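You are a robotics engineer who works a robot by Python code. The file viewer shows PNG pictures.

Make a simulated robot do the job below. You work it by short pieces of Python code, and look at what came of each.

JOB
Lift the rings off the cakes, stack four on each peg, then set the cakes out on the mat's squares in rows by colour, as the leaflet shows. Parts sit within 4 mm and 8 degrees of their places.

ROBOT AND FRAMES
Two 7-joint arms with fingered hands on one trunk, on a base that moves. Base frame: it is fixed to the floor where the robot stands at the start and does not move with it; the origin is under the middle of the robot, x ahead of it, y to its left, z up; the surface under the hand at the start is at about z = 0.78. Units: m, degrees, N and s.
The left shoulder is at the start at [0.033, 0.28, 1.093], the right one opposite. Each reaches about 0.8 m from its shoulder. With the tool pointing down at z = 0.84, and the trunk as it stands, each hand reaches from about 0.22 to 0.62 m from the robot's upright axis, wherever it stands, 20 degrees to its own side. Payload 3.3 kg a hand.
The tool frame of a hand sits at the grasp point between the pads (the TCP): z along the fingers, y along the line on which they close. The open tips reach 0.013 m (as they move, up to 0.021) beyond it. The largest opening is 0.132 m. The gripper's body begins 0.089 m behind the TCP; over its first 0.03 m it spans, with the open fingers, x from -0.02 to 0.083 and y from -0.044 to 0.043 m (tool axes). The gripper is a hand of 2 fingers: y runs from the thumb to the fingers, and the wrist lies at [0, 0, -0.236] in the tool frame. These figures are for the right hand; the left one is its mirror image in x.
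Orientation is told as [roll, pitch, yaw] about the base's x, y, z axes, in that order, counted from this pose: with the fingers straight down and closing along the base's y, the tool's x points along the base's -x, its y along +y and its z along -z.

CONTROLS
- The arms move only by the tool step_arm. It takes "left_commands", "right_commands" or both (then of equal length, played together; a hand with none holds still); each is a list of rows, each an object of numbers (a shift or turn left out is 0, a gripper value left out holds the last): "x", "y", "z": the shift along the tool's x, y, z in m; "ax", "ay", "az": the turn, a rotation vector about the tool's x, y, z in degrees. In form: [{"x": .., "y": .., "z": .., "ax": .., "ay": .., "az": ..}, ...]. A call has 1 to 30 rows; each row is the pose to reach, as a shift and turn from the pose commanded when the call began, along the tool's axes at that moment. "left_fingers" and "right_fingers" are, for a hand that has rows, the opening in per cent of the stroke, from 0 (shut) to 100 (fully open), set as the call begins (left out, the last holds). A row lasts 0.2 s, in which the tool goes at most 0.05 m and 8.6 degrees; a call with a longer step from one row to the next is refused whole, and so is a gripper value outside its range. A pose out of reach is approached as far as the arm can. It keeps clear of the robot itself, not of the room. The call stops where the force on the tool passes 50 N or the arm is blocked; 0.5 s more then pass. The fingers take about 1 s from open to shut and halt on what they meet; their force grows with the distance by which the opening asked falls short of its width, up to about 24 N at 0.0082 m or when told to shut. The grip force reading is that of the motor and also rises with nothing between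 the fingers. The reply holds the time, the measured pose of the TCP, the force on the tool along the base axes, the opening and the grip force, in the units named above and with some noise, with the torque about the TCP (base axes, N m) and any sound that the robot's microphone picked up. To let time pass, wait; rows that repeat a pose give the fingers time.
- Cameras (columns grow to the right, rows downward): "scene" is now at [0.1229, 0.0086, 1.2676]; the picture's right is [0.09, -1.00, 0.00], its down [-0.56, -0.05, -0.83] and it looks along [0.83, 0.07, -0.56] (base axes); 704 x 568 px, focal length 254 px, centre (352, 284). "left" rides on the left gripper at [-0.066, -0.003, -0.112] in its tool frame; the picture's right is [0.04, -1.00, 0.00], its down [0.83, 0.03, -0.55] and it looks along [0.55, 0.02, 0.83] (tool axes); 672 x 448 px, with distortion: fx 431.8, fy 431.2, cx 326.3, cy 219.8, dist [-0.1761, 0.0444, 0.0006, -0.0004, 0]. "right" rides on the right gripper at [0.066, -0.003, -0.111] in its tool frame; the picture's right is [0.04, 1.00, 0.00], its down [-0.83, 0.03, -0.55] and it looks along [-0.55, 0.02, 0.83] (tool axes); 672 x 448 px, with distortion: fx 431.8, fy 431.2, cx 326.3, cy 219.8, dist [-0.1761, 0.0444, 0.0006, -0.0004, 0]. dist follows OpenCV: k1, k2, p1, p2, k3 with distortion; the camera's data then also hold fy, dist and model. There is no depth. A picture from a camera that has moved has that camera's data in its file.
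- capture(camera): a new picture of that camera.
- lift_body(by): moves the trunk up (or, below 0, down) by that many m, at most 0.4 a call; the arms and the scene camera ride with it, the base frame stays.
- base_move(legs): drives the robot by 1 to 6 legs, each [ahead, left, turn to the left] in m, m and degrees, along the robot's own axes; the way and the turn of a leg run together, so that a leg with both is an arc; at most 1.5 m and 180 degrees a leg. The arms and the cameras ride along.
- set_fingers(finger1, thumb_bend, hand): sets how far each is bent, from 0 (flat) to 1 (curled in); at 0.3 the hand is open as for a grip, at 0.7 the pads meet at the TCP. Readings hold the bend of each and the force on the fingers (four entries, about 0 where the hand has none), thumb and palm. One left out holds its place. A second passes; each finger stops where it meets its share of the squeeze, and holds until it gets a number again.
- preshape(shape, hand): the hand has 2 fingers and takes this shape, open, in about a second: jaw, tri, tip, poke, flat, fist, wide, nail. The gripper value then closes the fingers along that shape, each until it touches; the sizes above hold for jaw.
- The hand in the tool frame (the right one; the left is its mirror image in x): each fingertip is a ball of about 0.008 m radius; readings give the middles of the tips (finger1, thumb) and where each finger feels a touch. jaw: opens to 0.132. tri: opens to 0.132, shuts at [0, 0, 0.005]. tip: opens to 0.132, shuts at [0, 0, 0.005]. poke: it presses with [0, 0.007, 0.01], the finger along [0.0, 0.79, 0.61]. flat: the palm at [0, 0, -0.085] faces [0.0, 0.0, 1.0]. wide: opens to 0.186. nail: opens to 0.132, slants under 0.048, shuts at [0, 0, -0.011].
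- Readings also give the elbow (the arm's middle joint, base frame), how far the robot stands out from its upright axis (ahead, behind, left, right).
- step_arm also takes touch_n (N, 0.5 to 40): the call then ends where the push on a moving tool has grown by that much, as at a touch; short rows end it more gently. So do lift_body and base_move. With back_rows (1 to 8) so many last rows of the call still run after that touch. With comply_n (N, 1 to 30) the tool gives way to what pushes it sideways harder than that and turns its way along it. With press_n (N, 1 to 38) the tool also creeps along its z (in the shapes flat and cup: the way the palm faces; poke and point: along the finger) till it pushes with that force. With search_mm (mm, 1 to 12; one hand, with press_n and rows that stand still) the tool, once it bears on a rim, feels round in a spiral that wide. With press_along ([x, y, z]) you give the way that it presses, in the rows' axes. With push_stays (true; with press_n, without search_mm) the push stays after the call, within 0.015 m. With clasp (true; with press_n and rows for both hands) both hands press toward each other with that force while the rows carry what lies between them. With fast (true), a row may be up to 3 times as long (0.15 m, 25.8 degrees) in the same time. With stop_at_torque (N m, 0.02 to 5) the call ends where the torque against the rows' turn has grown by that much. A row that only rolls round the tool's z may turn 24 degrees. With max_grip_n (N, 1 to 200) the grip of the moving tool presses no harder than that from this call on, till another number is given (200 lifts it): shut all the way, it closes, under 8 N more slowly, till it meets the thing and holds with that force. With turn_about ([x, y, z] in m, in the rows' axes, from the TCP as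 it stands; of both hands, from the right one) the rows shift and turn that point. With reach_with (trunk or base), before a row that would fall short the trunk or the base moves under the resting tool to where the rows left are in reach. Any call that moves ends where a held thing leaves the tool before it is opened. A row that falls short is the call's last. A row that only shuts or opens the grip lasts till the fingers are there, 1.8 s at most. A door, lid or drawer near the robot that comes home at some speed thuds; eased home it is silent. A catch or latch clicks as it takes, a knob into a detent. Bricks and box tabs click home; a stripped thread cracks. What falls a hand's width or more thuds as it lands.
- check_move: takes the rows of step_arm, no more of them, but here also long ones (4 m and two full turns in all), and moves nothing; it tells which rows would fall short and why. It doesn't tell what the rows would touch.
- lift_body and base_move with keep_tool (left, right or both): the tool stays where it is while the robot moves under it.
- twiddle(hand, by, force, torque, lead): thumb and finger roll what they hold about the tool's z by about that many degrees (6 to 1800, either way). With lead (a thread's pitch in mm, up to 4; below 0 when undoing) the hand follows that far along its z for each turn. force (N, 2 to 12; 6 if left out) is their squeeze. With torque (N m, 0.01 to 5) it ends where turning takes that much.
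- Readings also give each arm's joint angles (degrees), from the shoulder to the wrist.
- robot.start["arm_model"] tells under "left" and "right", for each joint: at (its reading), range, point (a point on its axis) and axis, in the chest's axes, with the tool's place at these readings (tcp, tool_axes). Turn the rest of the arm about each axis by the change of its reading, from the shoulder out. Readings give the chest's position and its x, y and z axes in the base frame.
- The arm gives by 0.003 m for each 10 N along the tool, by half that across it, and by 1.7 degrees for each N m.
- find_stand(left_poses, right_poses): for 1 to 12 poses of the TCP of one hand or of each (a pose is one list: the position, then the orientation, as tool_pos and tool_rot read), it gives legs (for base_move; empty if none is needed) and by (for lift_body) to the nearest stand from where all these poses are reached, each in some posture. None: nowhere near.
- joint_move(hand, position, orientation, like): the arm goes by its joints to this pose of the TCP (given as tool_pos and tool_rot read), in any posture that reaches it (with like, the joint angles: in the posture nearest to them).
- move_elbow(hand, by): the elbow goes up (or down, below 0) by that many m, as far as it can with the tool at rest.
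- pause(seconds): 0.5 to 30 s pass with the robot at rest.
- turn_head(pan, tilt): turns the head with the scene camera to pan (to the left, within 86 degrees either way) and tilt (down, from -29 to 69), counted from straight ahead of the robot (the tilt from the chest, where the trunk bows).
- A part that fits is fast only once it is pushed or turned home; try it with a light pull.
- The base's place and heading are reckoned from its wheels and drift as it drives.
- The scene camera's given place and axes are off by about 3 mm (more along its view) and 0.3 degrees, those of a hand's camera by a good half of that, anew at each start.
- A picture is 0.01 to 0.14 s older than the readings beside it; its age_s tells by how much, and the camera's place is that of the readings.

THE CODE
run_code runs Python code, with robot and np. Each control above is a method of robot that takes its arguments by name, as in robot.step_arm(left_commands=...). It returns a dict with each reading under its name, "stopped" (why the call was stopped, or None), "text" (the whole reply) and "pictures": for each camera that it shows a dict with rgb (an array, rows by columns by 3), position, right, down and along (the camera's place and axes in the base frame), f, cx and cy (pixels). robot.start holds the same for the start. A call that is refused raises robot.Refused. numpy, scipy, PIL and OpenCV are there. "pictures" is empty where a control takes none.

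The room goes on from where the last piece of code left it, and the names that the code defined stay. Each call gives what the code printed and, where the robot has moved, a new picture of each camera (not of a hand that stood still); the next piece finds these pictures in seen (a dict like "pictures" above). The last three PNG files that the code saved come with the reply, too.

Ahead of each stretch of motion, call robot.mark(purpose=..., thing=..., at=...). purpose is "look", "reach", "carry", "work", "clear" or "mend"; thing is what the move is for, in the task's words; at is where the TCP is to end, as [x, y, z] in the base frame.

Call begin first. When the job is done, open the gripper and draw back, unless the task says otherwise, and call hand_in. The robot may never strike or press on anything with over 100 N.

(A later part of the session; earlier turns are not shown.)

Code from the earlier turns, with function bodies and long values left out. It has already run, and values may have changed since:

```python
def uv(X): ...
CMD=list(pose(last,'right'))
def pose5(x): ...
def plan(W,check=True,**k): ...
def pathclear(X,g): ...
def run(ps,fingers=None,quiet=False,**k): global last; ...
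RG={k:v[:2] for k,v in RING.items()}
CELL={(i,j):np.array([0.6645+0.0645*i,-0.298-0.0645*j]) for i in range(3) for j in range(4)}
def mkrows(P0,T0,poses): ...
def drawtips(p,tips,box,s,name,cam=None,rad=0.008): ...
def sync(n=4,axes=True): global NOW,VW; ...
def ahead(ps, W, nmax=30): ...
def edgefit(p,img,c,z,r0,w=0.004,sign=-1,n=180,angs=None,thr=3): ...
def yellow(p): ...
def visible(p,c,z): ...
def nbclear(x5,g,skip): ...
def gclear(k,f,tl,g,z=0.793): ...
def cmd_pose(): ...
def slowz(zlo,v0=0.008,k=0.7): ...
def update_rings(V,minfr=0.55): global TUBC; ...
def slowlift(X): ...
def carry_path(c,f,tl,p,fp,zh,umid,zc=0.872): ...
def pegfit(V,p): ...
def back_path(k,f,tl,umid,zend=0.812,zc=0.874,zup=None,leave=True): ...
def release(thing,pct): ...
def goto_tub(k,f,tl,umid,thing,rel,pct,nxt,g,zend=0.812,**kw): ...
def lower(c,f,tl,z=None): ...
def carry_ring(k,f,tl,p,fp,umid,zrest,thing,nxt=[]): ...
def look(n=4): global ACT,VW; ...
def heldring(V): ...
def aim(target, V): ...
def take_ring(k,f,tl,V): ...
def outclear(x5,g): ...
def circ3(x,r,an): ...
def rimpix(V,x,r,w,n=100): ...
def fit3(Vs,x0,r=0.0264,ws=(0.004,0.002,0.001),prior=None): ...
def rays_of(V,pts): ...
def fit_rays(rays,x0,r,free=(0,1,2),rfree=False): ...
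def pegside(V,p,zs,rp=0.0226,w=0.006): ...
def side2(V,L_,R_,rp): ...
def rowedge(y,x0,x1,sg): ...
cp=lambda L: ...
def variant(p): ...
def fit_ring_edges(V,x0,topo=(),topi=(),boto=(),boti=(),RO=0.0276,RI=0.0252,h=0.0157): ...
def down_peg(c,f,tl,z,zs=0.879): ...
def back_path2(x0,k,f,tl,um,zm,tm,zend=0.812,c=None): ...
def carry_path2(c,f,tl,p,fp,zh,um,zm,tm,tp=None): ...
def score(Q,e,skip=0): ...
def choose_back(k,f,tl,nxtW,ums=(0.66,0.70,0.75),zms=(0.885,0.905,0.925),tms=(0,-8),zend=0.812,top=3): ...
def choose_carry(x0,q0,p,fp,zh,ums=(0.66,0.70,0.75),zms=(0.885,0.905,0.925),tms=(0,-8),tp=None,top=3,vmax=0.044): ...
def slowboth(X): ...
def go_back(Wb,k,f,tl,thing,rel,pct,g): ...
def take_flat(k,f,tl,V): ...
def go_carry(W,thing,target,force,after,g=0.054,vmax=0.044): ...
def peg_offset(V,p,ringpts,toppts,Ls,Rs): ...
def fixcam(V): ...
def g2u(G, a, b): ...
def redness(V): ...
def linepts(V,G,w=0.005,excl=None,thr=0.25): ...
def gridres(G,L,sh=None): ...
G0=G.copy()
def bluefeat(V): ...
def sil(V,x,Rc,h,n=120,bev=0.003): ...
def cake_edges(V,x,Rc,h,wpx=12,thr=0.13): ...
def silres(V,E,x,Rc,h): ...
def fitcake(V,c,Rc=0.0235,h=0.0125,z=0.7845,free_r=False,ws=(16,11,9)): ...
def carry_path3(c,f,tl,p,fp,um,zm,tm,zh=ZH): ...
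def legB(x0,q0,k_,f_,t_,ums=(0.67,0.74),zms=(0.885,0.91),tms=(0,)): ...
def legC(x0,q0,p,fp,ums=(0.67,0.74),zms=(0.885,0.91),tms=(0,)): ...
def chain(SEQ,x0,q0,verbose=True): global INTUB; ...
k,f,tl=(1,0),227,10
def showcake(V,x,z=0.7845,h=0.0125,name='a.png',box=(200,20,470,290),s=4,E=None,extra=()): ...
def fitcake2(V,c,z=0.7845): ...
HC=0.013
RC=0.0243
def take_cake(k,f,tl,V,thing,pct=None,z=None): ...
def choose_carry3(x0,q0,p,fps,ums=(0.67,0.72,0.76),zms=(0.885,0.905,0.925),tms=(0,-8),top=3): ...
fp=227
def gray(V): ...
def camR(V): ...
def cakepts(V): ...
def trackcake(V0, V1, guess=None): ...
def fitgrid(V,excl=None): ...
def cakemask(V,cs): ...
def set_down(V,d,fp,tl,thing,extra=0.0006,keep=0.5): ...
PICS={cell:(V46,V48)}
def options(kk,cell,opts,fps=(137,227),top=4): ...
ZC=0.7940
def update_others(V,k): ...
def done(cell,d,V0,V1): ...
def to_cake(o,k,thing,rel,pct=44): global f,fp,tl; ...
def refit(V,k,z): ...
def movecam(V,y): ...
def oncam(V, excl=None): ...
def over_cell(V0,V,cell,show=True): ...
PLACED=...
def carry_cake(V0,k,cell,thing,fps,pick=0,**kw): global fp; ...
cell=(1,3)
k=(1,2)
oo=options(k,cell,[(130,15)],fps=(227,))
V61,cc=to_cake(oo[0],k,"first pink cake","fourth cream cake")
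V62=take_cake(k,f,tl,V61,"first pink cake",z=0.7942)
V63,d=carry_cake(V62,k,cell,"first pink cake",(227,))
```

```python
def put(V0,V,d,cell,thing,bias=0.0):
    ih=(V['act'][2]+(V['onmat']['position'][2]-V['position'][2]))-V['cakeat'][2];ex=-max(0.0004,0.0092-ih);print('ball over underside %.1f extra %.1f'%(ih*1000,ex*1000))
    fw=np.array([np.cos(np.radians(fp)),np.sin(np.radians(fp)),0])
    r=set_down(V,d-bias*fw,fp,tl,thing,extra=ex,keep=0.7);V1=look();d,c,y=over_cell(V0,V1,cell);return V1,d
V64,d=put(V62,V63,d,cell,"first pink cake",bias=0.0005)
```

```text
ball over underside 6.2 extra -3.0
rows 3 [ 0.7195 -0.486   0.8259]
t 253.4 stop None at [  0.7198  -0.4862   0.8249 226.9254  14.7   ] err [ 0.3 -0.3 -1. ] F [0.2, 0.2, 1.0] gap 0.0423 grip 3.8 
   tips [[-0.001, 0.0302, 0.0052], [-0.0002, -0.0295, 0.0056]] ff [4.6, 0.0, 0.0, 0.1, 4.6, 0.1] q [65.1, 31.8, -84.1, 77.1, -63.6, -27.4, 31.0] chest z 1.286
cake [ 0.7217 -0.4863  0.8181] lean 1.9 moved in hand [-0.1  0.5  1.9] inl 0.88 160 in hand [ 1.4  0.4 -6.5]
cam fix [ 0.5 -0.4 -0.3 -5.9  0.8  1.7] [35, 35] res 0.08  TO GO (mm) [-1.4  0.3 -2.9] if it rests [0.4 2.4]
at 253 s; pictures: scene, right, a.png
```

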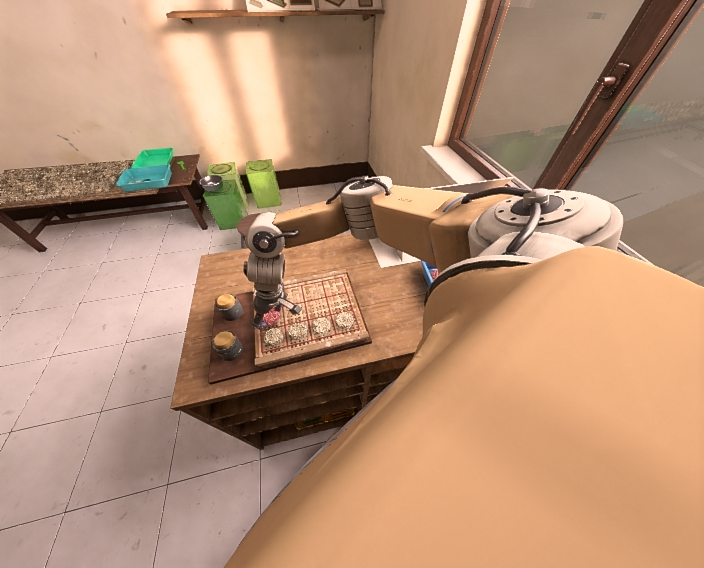

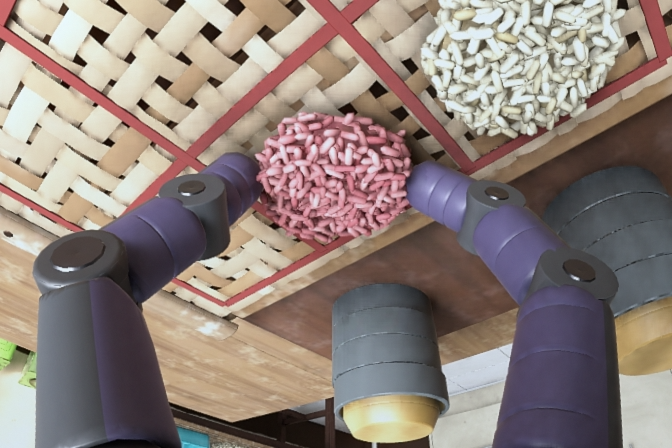

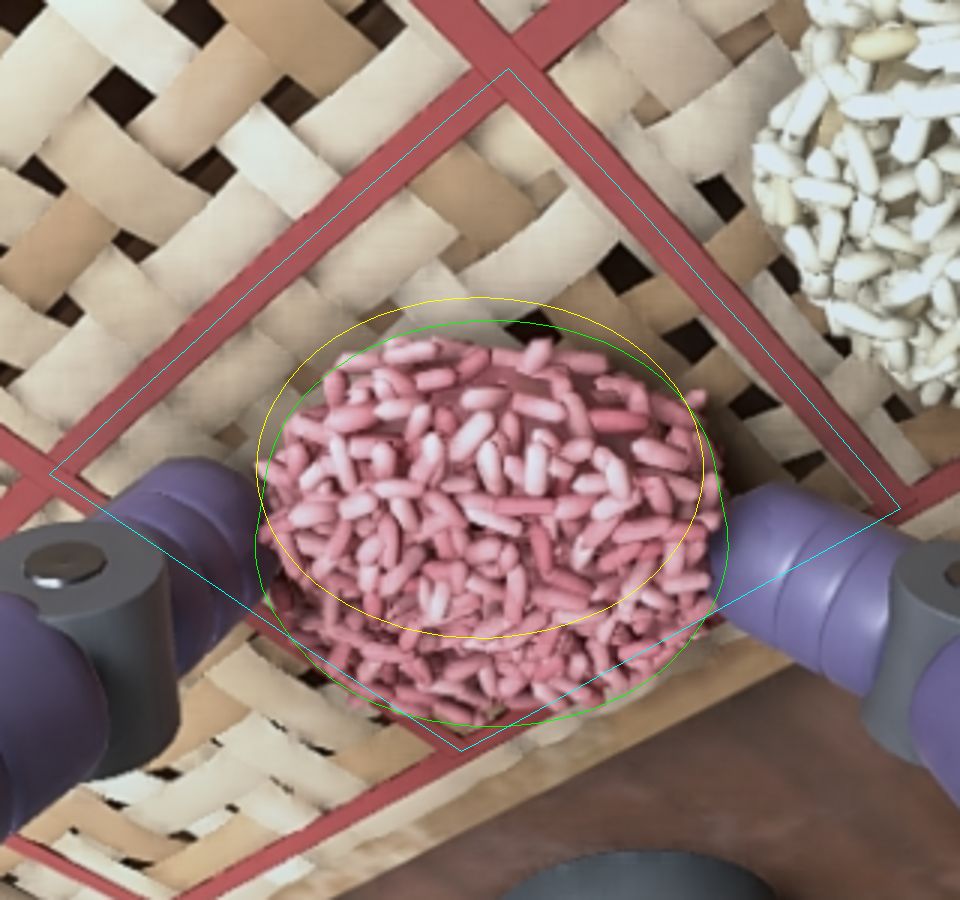

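```python
done(cell,d,V62,V64);LASTCELL=cell
FINAL={}
def to_cake(o,k,thing,rel,pct=44):
    global f,tl,fp,REST
    f,tl,fp=o[1:4];Wb=o[5][2]
    X,ps,bad,t=plan(Wb,slow=slowboth);ah=ahead(ps,[(*RG[k],ZC,f,tl)]);pc=pathclear(X,0.057);print(len(ps),t,pc,ah);assert not bad and not ah[0] and pc[1]>0.002
    if rel:
        # the fingers open at rest, then the first row of the lift frees the tips from the mat
        robot.mark(purpose="clear",thing=rel,at=list(ps[0][0]));run([tuple(CMD),ps[0]],fingers=pct);ps=ps[1:];REST=ps
        Vr=look();e=settled(LASTCELL,Vr);assert np.hypot(*e)<0.003
    robot.mark(purpose="reach",thing=thing,at=list(pose5([*RG[k],ZC,f,tl])[0]))
    r=run(ps);assert r['stopped'] is None
    V=look();oo_=fitcake(V,RG[k],RC,HC,free_r=True);print(V['act'],oo_[:3],'was',RG[k].round(4));showcake(V,oo_[0],h=HC,E=oo_[3],s=3);update_others(V,k)
    return V,oo_[0][:2]
def settled(cell,Vr):
    V0=PICS[cell][0];Vc,y,L,e=oncam(Vr,cakemask(Vr,list(PLACED.values())));c,n,x,fr,N=trackcake(V0,Vc,guess=PLACED[cell])
    ray_=c+[0,0,0.008]-uv(Vc['position']);c2=c+ray_*(G0[4]-c[2])/ray_[2];off=c2[:2]-CELL[cell];FINAL[cell]=(off,Vc)
    print('SETTLED',cell,'off (mm)',(off*1000).round(1),'by size',((c-PLACED[cell])*1000).round(1),'lean %.1f'%np.degrees(np.arccos(n[2])),'inl',round(fr,2))
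    an=np.linspace(0,2*np.pi,60);showcake(Vc,np.r_[c2[:2],V0['R']],c2[2],HC,name='b.png',box=(170,0,490,300),s=3,extra=[(PLACED[cell]+0.024*np.c_[np.cos(an),np.sin(an),0*an],(255,255,0))])
    return off
cell=(1,2)
for kk,opts in (((2,1),[(210,-10),(150,-5),(140,0),(205,0),(145,5)]),((0,0),[(216,27),(216,24)]),((0,3),[(128,27),(128,24)])):
    print(kk,RG[kk]);oo=options(kk,cell,opts,top=3)
```

```text
(2, 1) [0.8026 0.1109]
3.0 (210, -10, 137, [4.3, 9.0, 4.6]) b 12 (0.67, 0.885, 0) [  56.   95. -124.   81.  -32.   12.    2.] c 7 (0.72, 0.885, 0) [ 73.  35. -98.  64. -64.   4. 113.] sum 739
-1.1 (205, 0, 227, [3.5, 7.4, 3.3]) b 12 (0.72, 0.885, 0) [  61.  102. -135.   86.  -17.    9.    5.] c 4 (0.72, 0.885, 0) [  76.   31. -102.   68.  -67.   -4.   32.] sum 821
-1.4 (205, 0, 137, [3.5, 7.4, 3.3]) b 12 (0.72, 0.885, 0) [  61.  102. -135.   86.  -17.    9.    5.] c 5 (0.72, 0.885, 0) [  76.   31. -101.   68.  -68.   -5.  122.] sum 892
(0, 0) [0.664  0.0588]
8.0 (216, 24, 227, [0.1, 4.2, 7.0]) b 13 (0.72, 0.885, 0) [  43.   88. -133.   67.   26.   17.   16.] c 20 (0.72, 0.885, 0) [ 54.  50. -80.  99. -50. -38.  25.] sum 941
5.1 (216, 27, 227, [0.8, 4.8, 6.4]) b 10 (0.72, 0.885, 0) [  36.   85. -134.   64.   36.   14.   21.] c 20 (0.72, 0.885, 0) [ 49.  52. -77. 101. -45. -41.  20.] sum 996
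-17.5 (216, 24, 137, [0.1, 4.2, 7.0]) b 13 (0.72, 0.885, 0) [  43.   88. -133.   67.   26.   17.   16.] c -7 (0.67, 0.885, 0) [  81.    8. -125.   62.  -73.   -6.  144.] sum 1262
(0, 3) [0.6853 0.2582]
5.2 (128, 27, 227, [-0.2, 3.9, 8.2]) b 11 (0.67, 0.885, 0) [  30.   82. -131.   53.    6.    3.  103.] c 19 (0.67, 0.885, 0) [ 50.  52. -78. 101. -45. -41.  21.] sum 959
1.5 (128, 24, 227, [-0.9, 3.3, 8.8]) b 8 (0.67, 0.885, 0) [  28.   81. -131.   49.    9.    9.  105.] c 19 (0.67, 0.885, 0) [ 51.  50. -76.  99. -51. -39.  23.] sum 1001
-21.5 (128, 24, 137, [-0.9, 3.3, 8.8]) b 8 (0.67, 0.885, 0) [  28.   81. -131.   49.    9.    9.  105.] c -9 (0.67, 0.885, 0) [  83.    7. -128.   63.  -71.   -4.  145.] sum 1216
at 253 s; pictures: none, as the robot has not moved
```

```python
k=(0,0);oo=options(k,cell,[(216,25)],fps=(227,))
V65,cc=to_cake(oo[0],k,"second pink cake","first pink cake")
```

```text
7.5 (216, 25, 227, [0.3, 4.4, 6.8]) b 13 (0.72, 0.885, 0) [  41.   87. -134.   66.   30.   16.   17.] c 20 (0.72, 0.885, 0) [ 52.  50. -79. 100. -48. -39.  23.] sum 958
19 every row is in reach [0.0043 0.0084] ([], 'every row is in reach')
t 254.9 stop None at [  0.72    -0.4868   0.8395 226.9254  14.7   ] err [ 0.5 -0.8 -0.3] F [0.6, -0.5, -0.8] gap 0.0609 grip 0.0 
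   tips [[-0.0006, 0.0392, 0.0051], [0.001, -0.0377, 0.005]] ff [0.0, 0.1, 0.0, 0.0, 0.0, 0.0] q [66.3, 32.5, -83.2, 79.3, -66.3, -27.4, 33.0] chest z 1.286
SETTLED (1, 3) off (mm) [-0.7 -1.2] by size [0.3 0.  1.9] lean 0.2 inl 0.89
t 258.9 stop None at [  0.6646   0.0585   0.8123 216.3423  25.0001] err [ 0.6 -0.3  0.3] F [-0.3, 0.2, -0.1] gap 0.0592 grip 0.0 
   tips [[-0.0003, 0.0375, 0.0047], [0.001, -0.0377, 0.005]] ff [0.0, 0.0, 0.0, 0.0, 0.0, 0.1] q [45.3, 92.8, -130.8, 71.8, 21.9, 17.4, 10.3] chest z 1.2864
[  0.6646   0.0585   0.8123 216.3167  24.9309] (array([0.6645, 0.0621, 0.0243]), 158, np.float64(0.0008909277279936487)) was [0.664  0.0588]
at 259 s; pictures: scene, right, b.png, a.png
```

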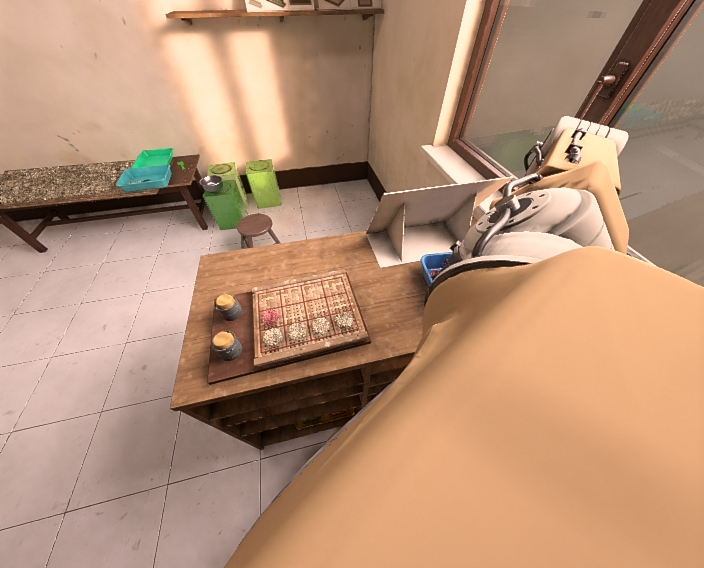

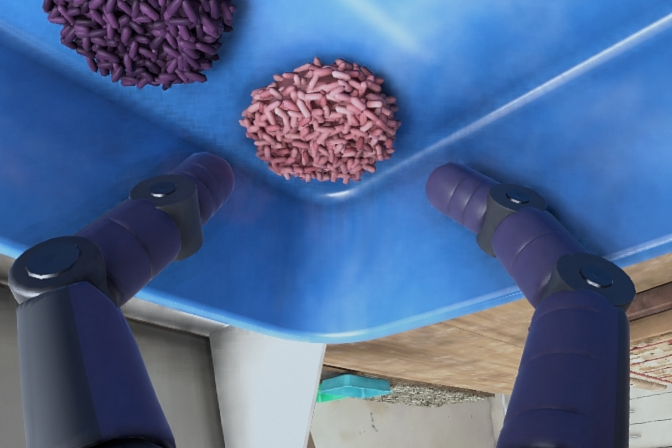

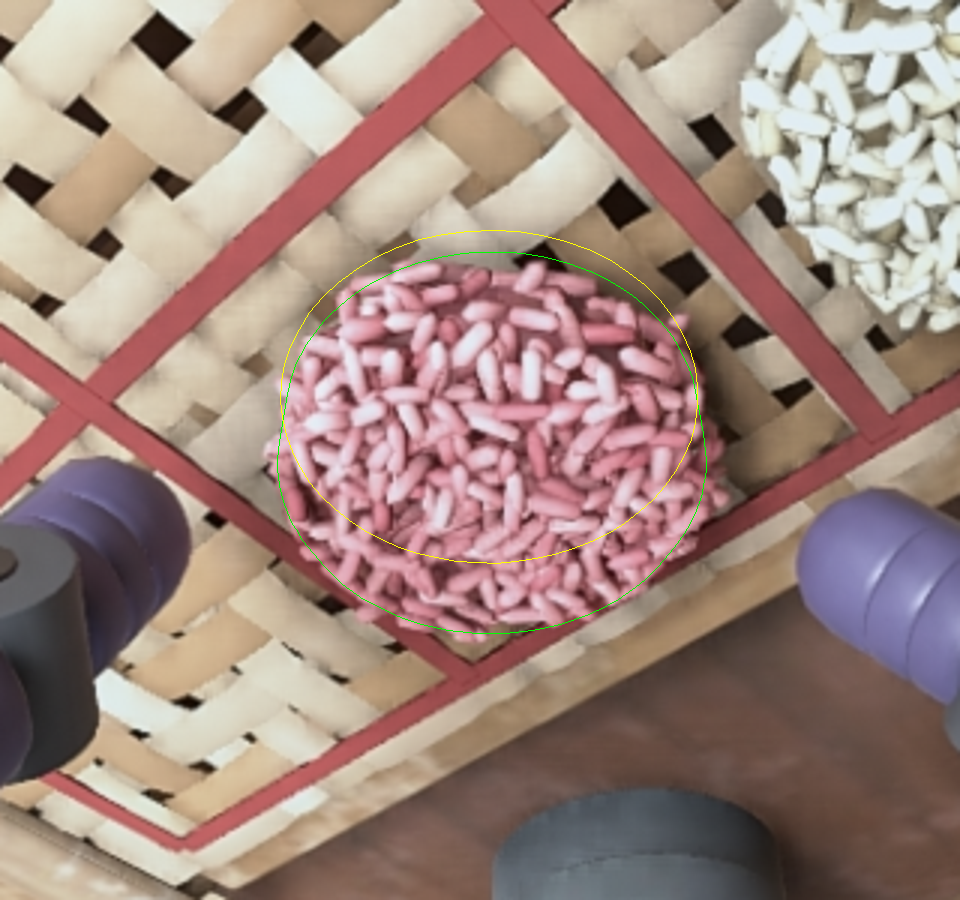

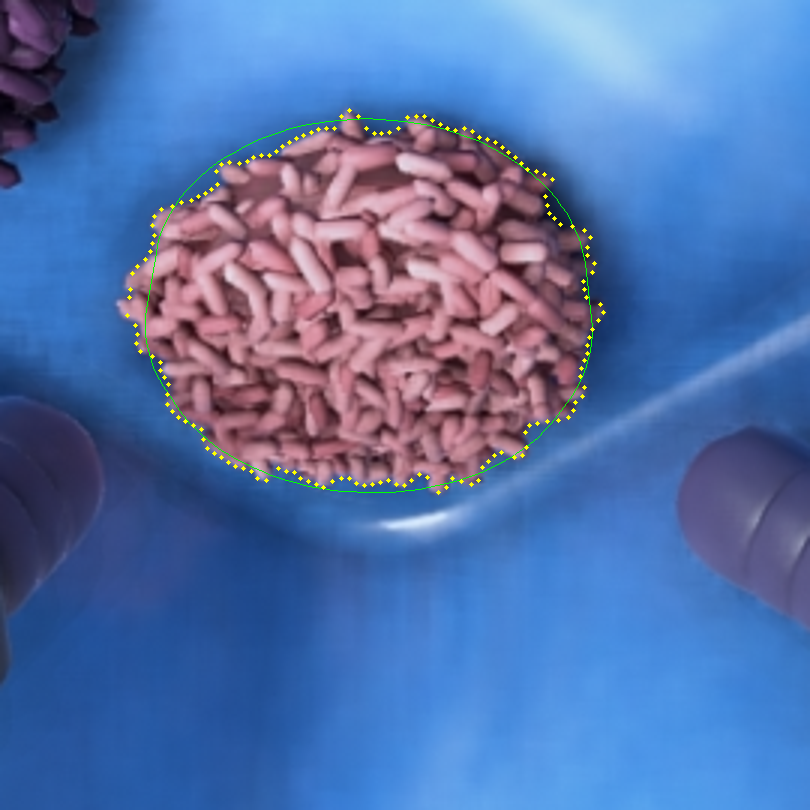

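```python
RG[k]=cc+np.array([-0.0003,-0.0003])
print(gclear(k,f,tl,0.058))
V66=take_cake(k,f,tl,V65,"second pink cake",z=0.7942)
```

```text
(np.float64(0.7), np.float64(4.9), np.float64(4.8))
t 259.9 stop None at [  0.6648   0.062    0.7932 216.2423  25.0001] err [ 0.9  0.  -0.9] F [0.0, -0.5, 0.0] gap 0.0592 grip 0.1 
   tips [[-0.0003, 0.0375, 0.0047], [0.001, -0.0377, 0.005]] ff [0.4, 0.0, 0.0, 0.1, 0.0, 0.0] q [40.2, 86.7, -135.1, 65.1, 31.4, 16.1, 18.1] chest z 1.2863
(array([0.6653, 0.063 , 0.0238]), 152, np.float64(0.0007855466563991319)) fwd -1.0 left -0.5 ball over floor 8.7
at 260 s; pictures: scene, right, a.png
```

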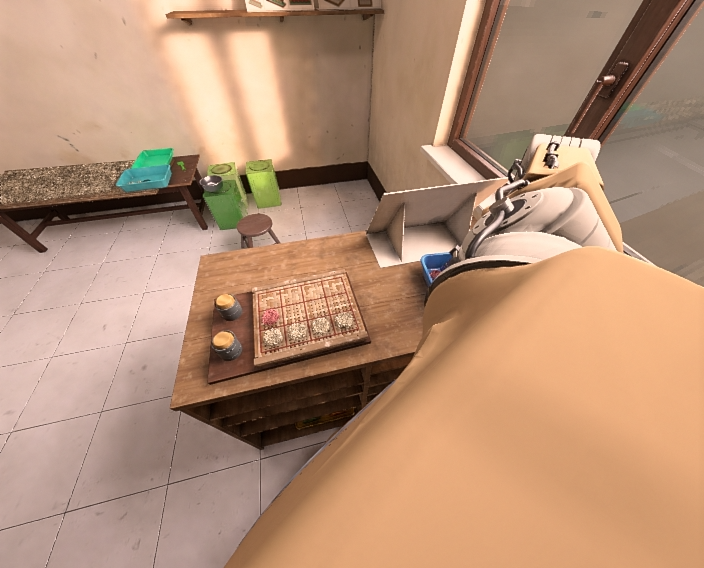

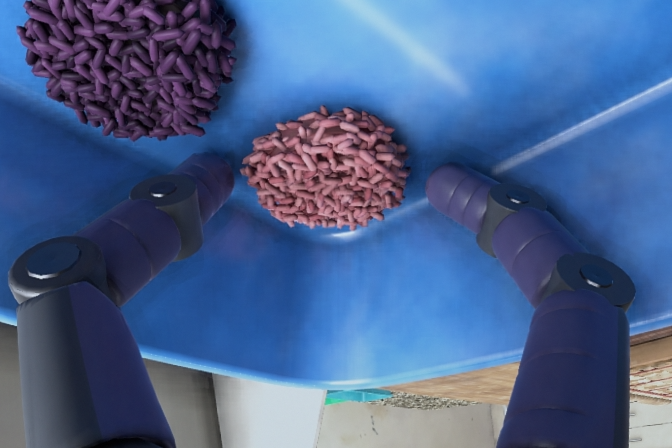

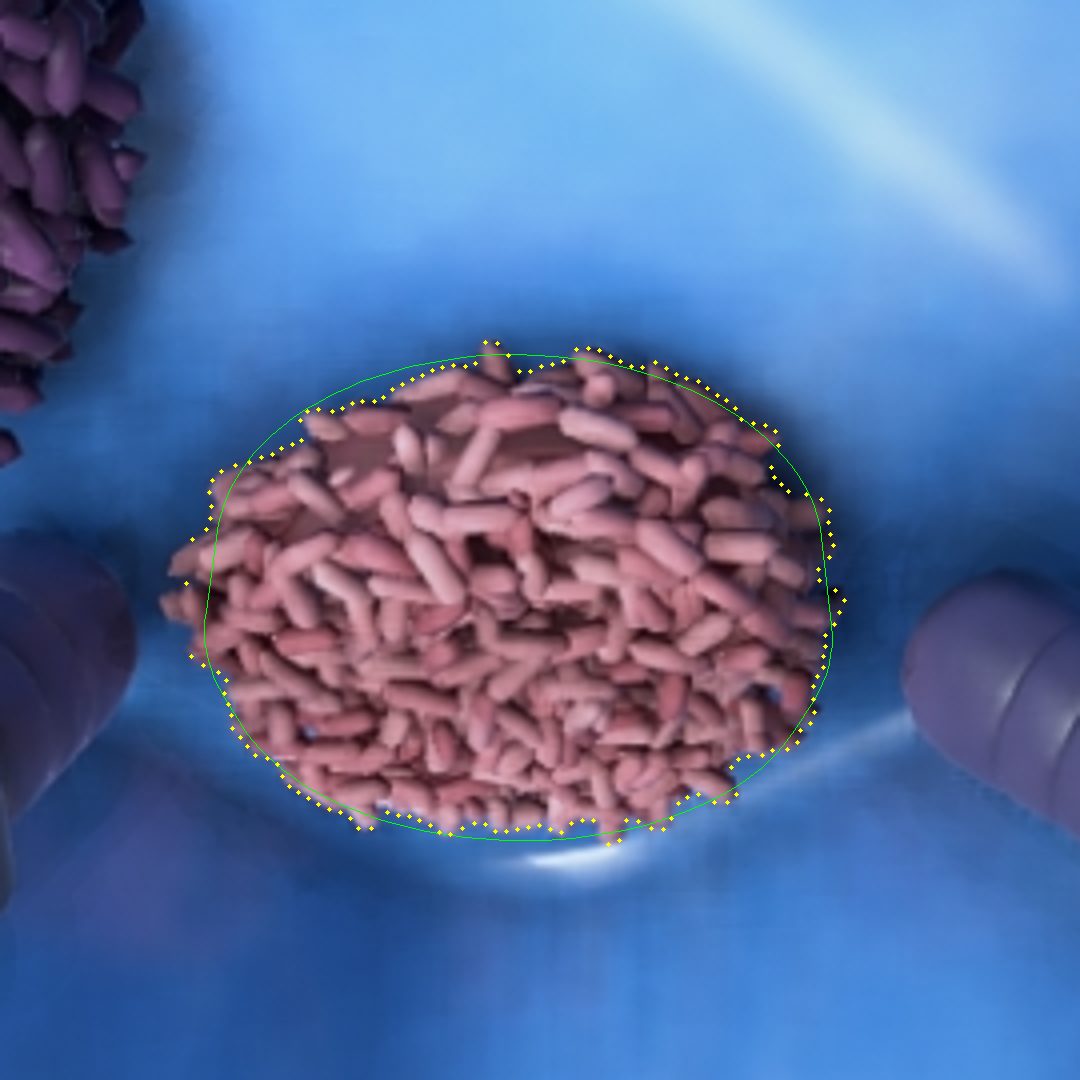

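```python
V67,d=carry_cake(V66,k,cell,"second pink cake",(227,))
```

```text
carry 19.7 (227, 0.72, 0.885, 0) [ 52.  50. -79.  99. -48. -39.  23.] m 21 jump 12 rows 18
  carry 19.2 (227, 0.67, 0.885, 0) [ 52.  50. -78.  99. -49. -39.  23.] m 27 jump 11 rows 18
18 every row is in reach [0.0031 0.0074] ([], 'every row is in reach')
t 264.6 stop None at [  0.7182  -0.4198   0.8398 226.8576  25.1001] err [-0.3  0.1  0.8] F [0.0, -1.0, -0.6] gap 0.0429 grip 3.7 
   tips [[0.0005, 0.0304, 0.0046], [0.0006, -0.0298, 0.005]] ff [3.6, 0.1, 0.0, 0.0, 3.5, 0.0] q [53.2, 51.6, -77.1, 103.1, -52.9, -39.8, 26.9] chest z 1.2863
cake [ 0.7198 -0.4191  0.8307] lean 0.1 moved in hand [ 0.8 -0.7 -0.2] inl 0.98 160 in hand [ 1.1  0.4 -8.8]
cam fix [ 0.5  0.3 -0.3 -3.8 -3.7  0.3] [55, 47] res 0.06  TO GO (mm) [ -1.3  -0.8 -15.5] if it rests [12.2 15.1]
at 265 s; pictures: scene, right, a.png
```

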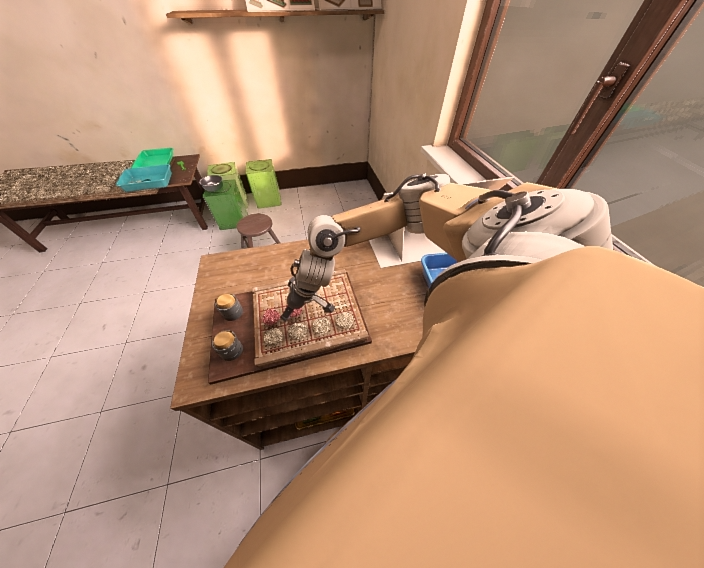

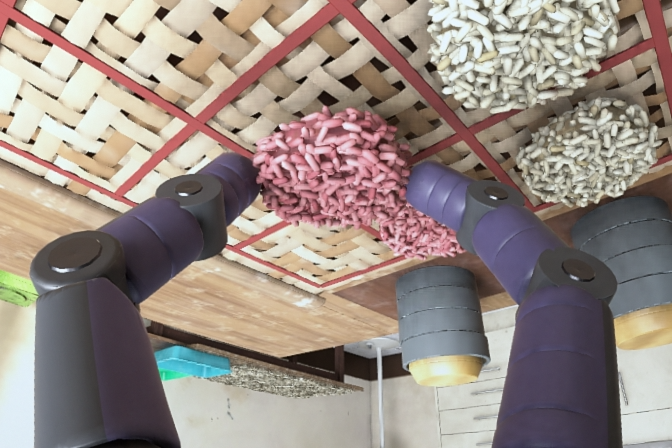

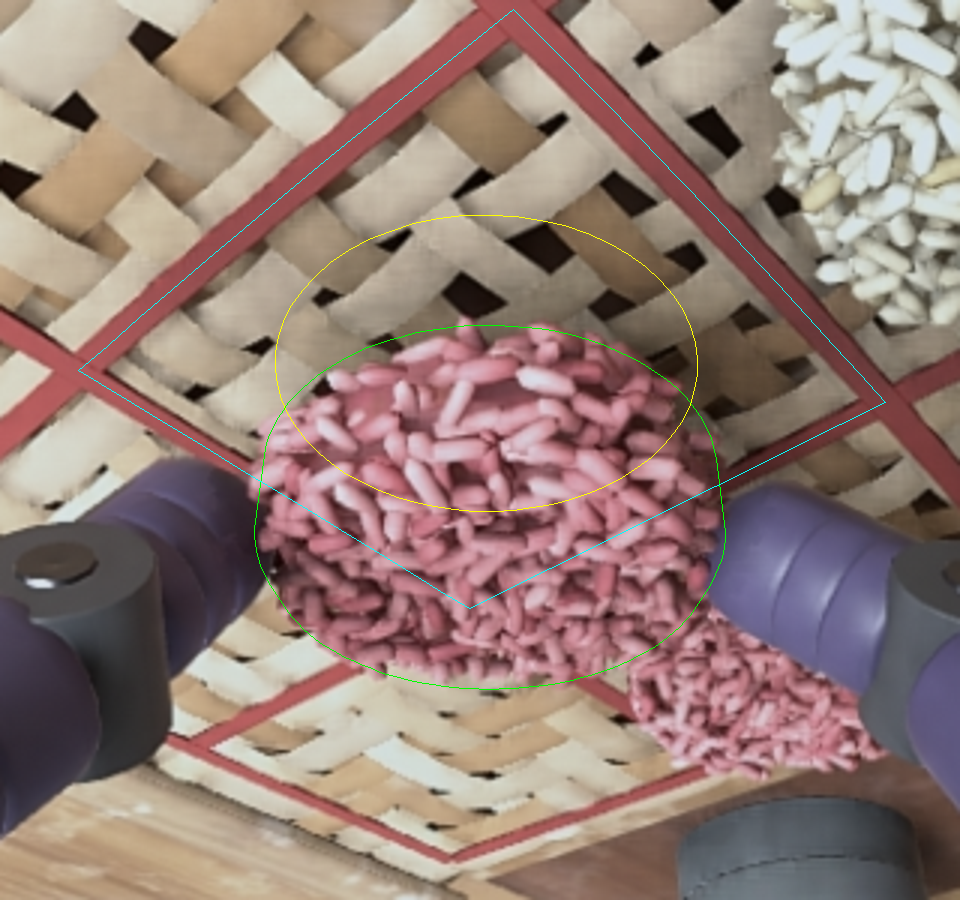

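```python
V68,d=put(V66,V67,d,cell,"second pink cake",bias=0.0008)
```

```text
ball over underside 8.7 extra -0.5
rows 3 [ 0.7176 -0.42    0.8242]
t 265.5 stop None at [  0.7184  -0.42     0.8261 226.9424  25.1001] err [0.8 0.1 1.9] F [0.8, 1.5, 5.4] gap 0.0432 grip 4.3 
   tips [[0.0005, 0.0304, 0.0046], [0.0006, -0.0298, 0.005]] ff [6.7, 0.0, 0.0, 0.0, 5.4, 0.0] q [51.5, 51.0, -77.9, 100.8, -48.8, -39.8, 23.5] chest z 1.2864
cake [ 0.7191 -0.4195  0.8164] lean 0.4 moved in hand [ 0.7 -0.7  0.1] inl 0.99 160 in hand [ 1.   0.3 -8.6]
cam fix [-0.2  0.2 -1.1 -4.8 -0.3  0.3] [46, 49] res 0.08  TO GO (mm) [-0.7 -0.4 -1.3] if it rests [0.4 0.9]
at 266 s; pictures: scene, right, a.png
```

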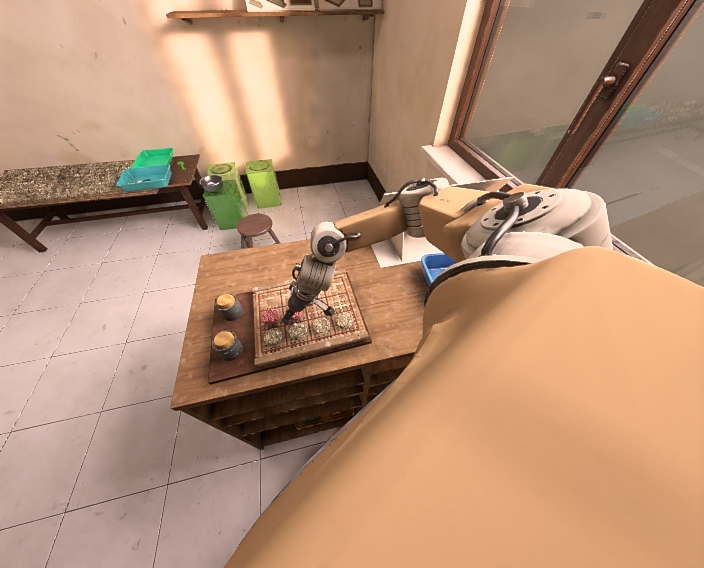

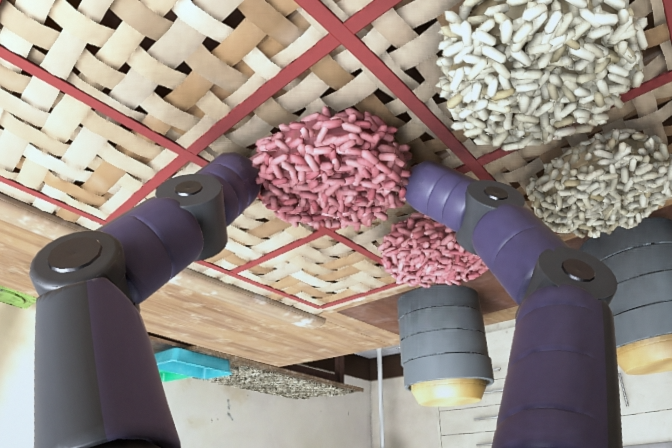

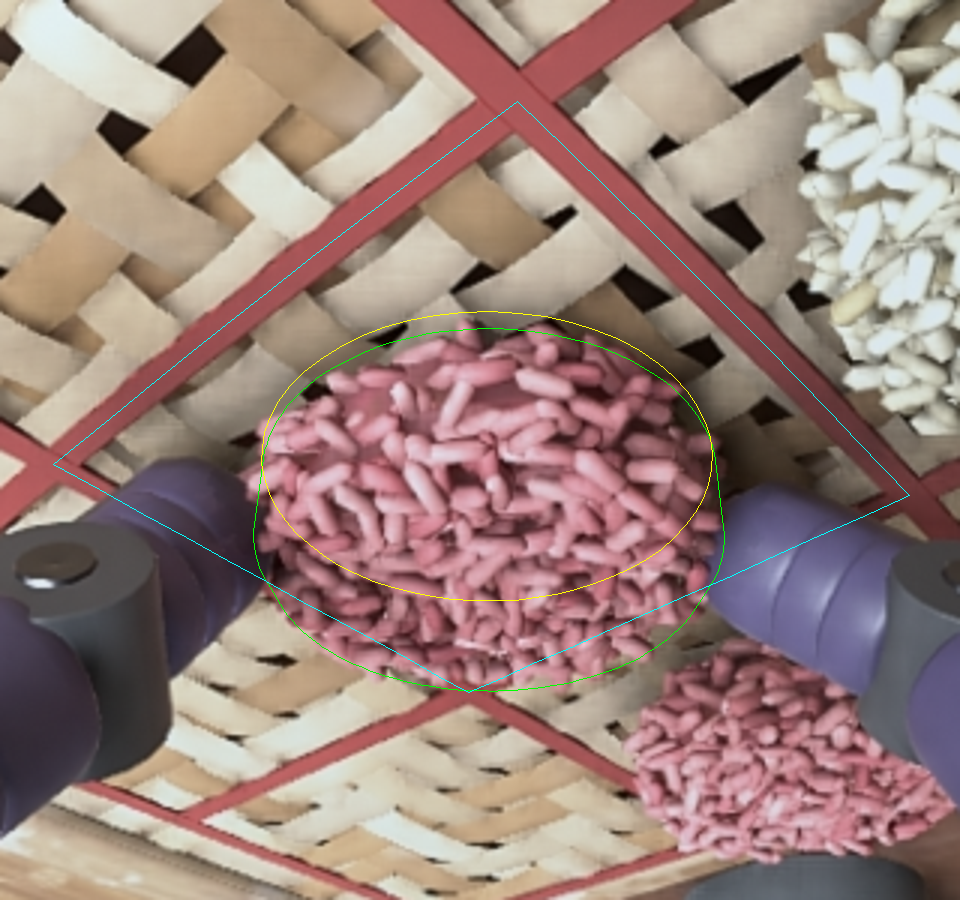

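```python
done(cell,d,V66,V68);LASTCELL=cell
def to_cake(o,k,thing,rel,pct=44,ease=0):
    global f,tl,fp,REST
    f,tl,fp=o[1:4];Wb=o[5][2]
    X,ps,bad,t=plan(Wb,slow=slowboth);ah=ahead(ps,[(*RG[k],ZC,f,tl)]);pc=pathclear(X,0.057);print(len(ps),t,pc,ah);assert not bad and not ah[0] and pc[1]>0.002
    if rel:
        # the fingers open at rest, then the first row of the lift frees the tips from the mat
        h=[(CMD[0]+[0,0,ease],CMD[1])]*3 if ease else [tuple(CMD)]
        robot.mark(purpose="clear",thing=rel,at=list(ps[0][0]));run(h+[ps[0]],fingers=pct);ps=ps[1:];REST=ps
        Vr=look();e=settled(LASTCELL,Vr);assert np.hypot(*e)<0.0032
    robot.mark(purpose="reach",thing=thing,at=list(pose5([*RG[k],ZC,f,tl])[0]))
    r=run(ps);assert r['stopped'] is None
    V=look();oo_=fitcake(V,RG[k],RC,HC,free_r=True);print(V['act'],oo_[:3],'was',RG[k].round(4));showcake(V,oo_[0],h=HC,E=oo_[3],s=3);update_others(V,k)
    return V,oo_[0][:2]
def put(V0,V,d,cell,thing,bias=0.0):
    ih=(V['act'][2]+(V['onmat']['position'][2]-V['position'][2]))-V['cakeat'][2];ex=-max(0.0008,0.0102-ih);print('ball over underside %.1f extra %.1f'%(ih*1000,ex*1000))
    fw=np.array([np.cos(np.radians(fp)),np.sin(np.radians(fp)),0])
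    r=set_down(V,d-bias*fw,fp,tl,thing,extra=ex,keep=0.7);V1=look();d,c,y=over_cell(V0,V1,cell);return V1,d
k=(0,3);cell=(1,1);oo=options(k,cell,[(128,27),(128,30)],fps=(227,))
o=[a for a in oo if a[2]==27][0]
V69,cc=to_cake(o,k,"third pink cake","second pink cake",ease=0.0015)
```

```text
13.1 (128, 27, 227, [-0.2, 3.9, 8.2]) b 18 (0.72, 0.885, -6) [  25.   83. -125.   53.    5.    4.  101.] c 19 (0.67, 0.885, 0) [ 41.  64. -75. 109. -37. -38.  14.] sum 876
12.7 (128, 30, 227, [0.5, 4.2, 7.3]) b 17 (0.72, 0.885, -6) [  26.   83. -123.   56.    3.   -2.  100.] c 19 (0.67, 0.885, 0) [ 40.  65. -78. 110. -28. -40.  10.] sum 847
23 every row is in reach [0.0035 0.0075] ([], 'every row is in reach')
t 266.8 stop None at [  0.7184  -0.42     0.8377 227.      25.    ] err [ 0.8  0.1 -0.5] F [0.4, -0.3, 0.0] gap 0.0594 grip 0.0 
   tips [[-0.0001, 0.0375, 0.0053], [-0.0002, -0.0381, 0.0049]] ff [0.0, 0.0, 0.0, 0.0, 0.0, 0.0] q [52.8, 51.6, -76.9, 102.9, -52.5, -39.9, 26.3] chest z 1.2862
SETTLED (1, 2) off (mm) [-0.9 -0.3] by size [-0.   0.7  1.2] lean 0.3 inl 0.98
t 271.8 stop None at [  0.6852   0.2584   0.8117 128.1452  26.9001] err [-0.   0.3 -0.3] F [-0.5, -0.3, 0.0] gap 0.0592 grip 0.0 
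   tips [[-0.0001, 0.0375, 0.0053], [-0.0002, -0.0381, 0.0049]] ff [0.0, 0.0, 0.0, 0.0, 0.0, 0.0] q [32.8, 87.2, -128.1, 58.4, 2.9, 2.2, 97.2] chest z 1.288
[  0.6852   0.2584   0.8117 128.0984  26.9009] (array([0.6848, 0.2606, 0.0247]), 160, np.float64(0.0007880715066755251)) was [0.6853 0.2582]
at 272 s; pictures: scene, right, b.png, a.png
```

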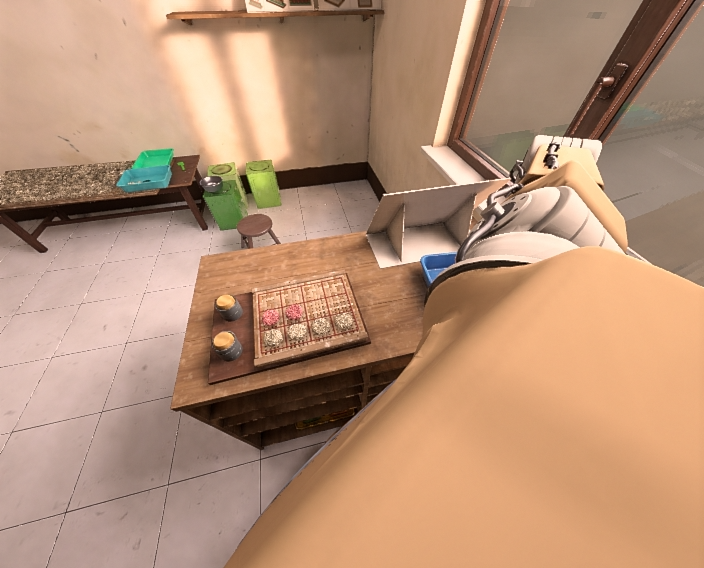

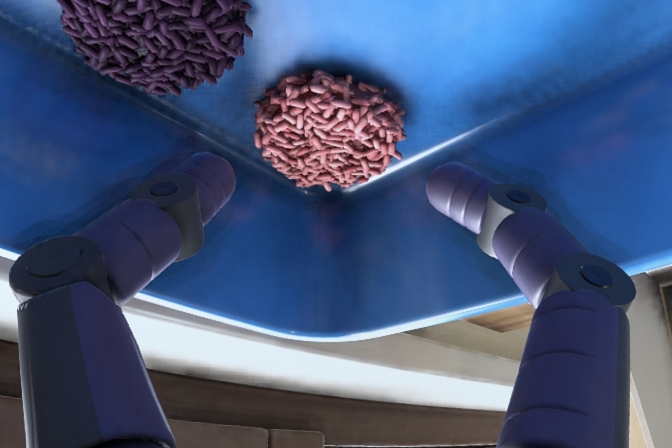

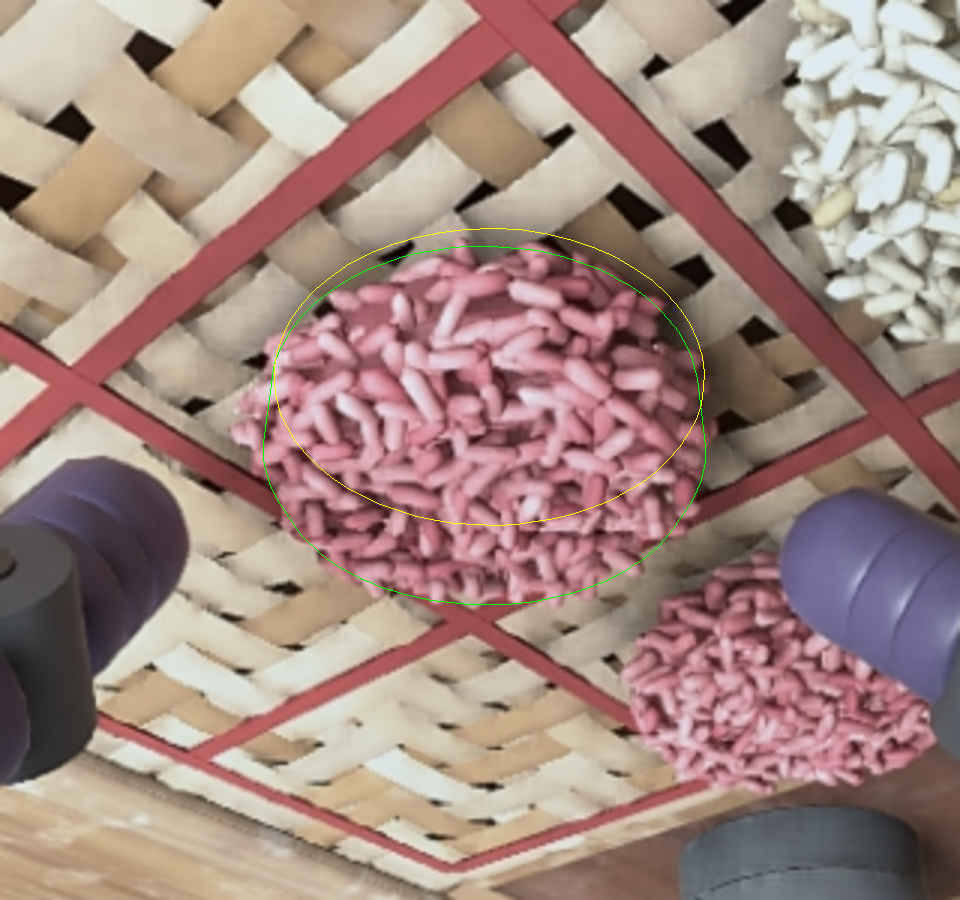

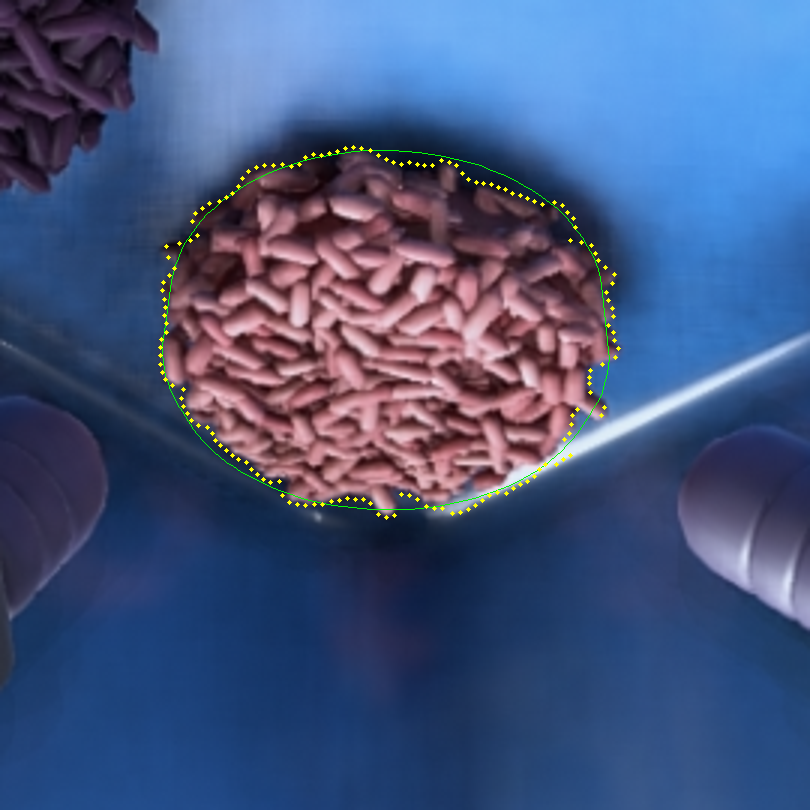

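```python
RG[k]=np.array([0.6851,0.2601])
for t_ in (27,29,31):
    print(t_,[(f_,[float(a) for a in gclear(k,f_,t_,0.058,0.794)]) for f_ in (125,126,127,128,129)])
sv=RG[k];RG[k]=np.array([0.689,0.2564]);print('ring',gclear(k,129,27,0.062,0.7938));RG[k]=np.array([0.6648,0.062]);print('cake 0,0',gclear(k,216,25,0.059,0.7932));RG[k]=sv
```

```text
27 [(125, [-2.5, 1.4, 7.8]), (126, [-1.9, 2.1, 8.6]), (127, [-1.2, 2.6, 9.3]), (128, [-1.8, 2.1, 9.9]), (129, [-2.5, 1.6, 10.6])]
29 [(125, [-2.1, 1.8, 7.5]), (126, [-1.4, 2.5, 8.2]), (127, [-0.8, 2.6, 8.8]), (128, [-1.3, 2.1, 9.4]), (129, [-2.0, 1.6, 10.0])]
31 [(125, [-1.7, 2.1, 7.1]), (126, [-1.0, 2.8, 7.6]), (127, [-0.3, 2.6, 8.2]), (128, [-0.8, 2.1, 8.9]), (129, [-1.5, 1.6, 9.5])]
ring (np.float64(-0.1), np.float64(3.5), np.float64(5.9))
cake 0,0 (np.float64(1.1), np.float64(5.1), np.float64(4.3))
at 272 s; pictures: none, as the robot has not moved
```

```python
RG[k]=np.array([0.6853,0.2596]);f,tl=127.5,29
print(gclear(k,f,tl,0.054,0.794))
V70=take_cake(k,f,tl,V69,"third pink cake",pct=41,z=0.7945)
```

```text
(np.float64(0.4), np.float64(4.2), np.float64(8.8))
t 272.9 stop None at [  0.6855   0.2596   0.7928 127.548   28.7001] err [ 0.2  0.2 -1.8] F [0.1, 0.2, 1.1] gap 0.0548 grip 0.0 
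   tips [[-0.0003, 0.0347, 0.005], [0.0, -0.0359, 0.0051]] ff [1.0, 0.1, 0.0, 0.1, 0.4, 0.1] q [23.6, 83.9, -120.8, 55.9, 3.5, -0.1, 99.8] chest z 1.284
(array([0.6868, 0.2586, 0.0243]), 154, np.float64(0.0006583842407329128)) fwd -1.6 left -0.5 ball over floor 8.3
at 273 s; pictures: scene, right, a.png
```

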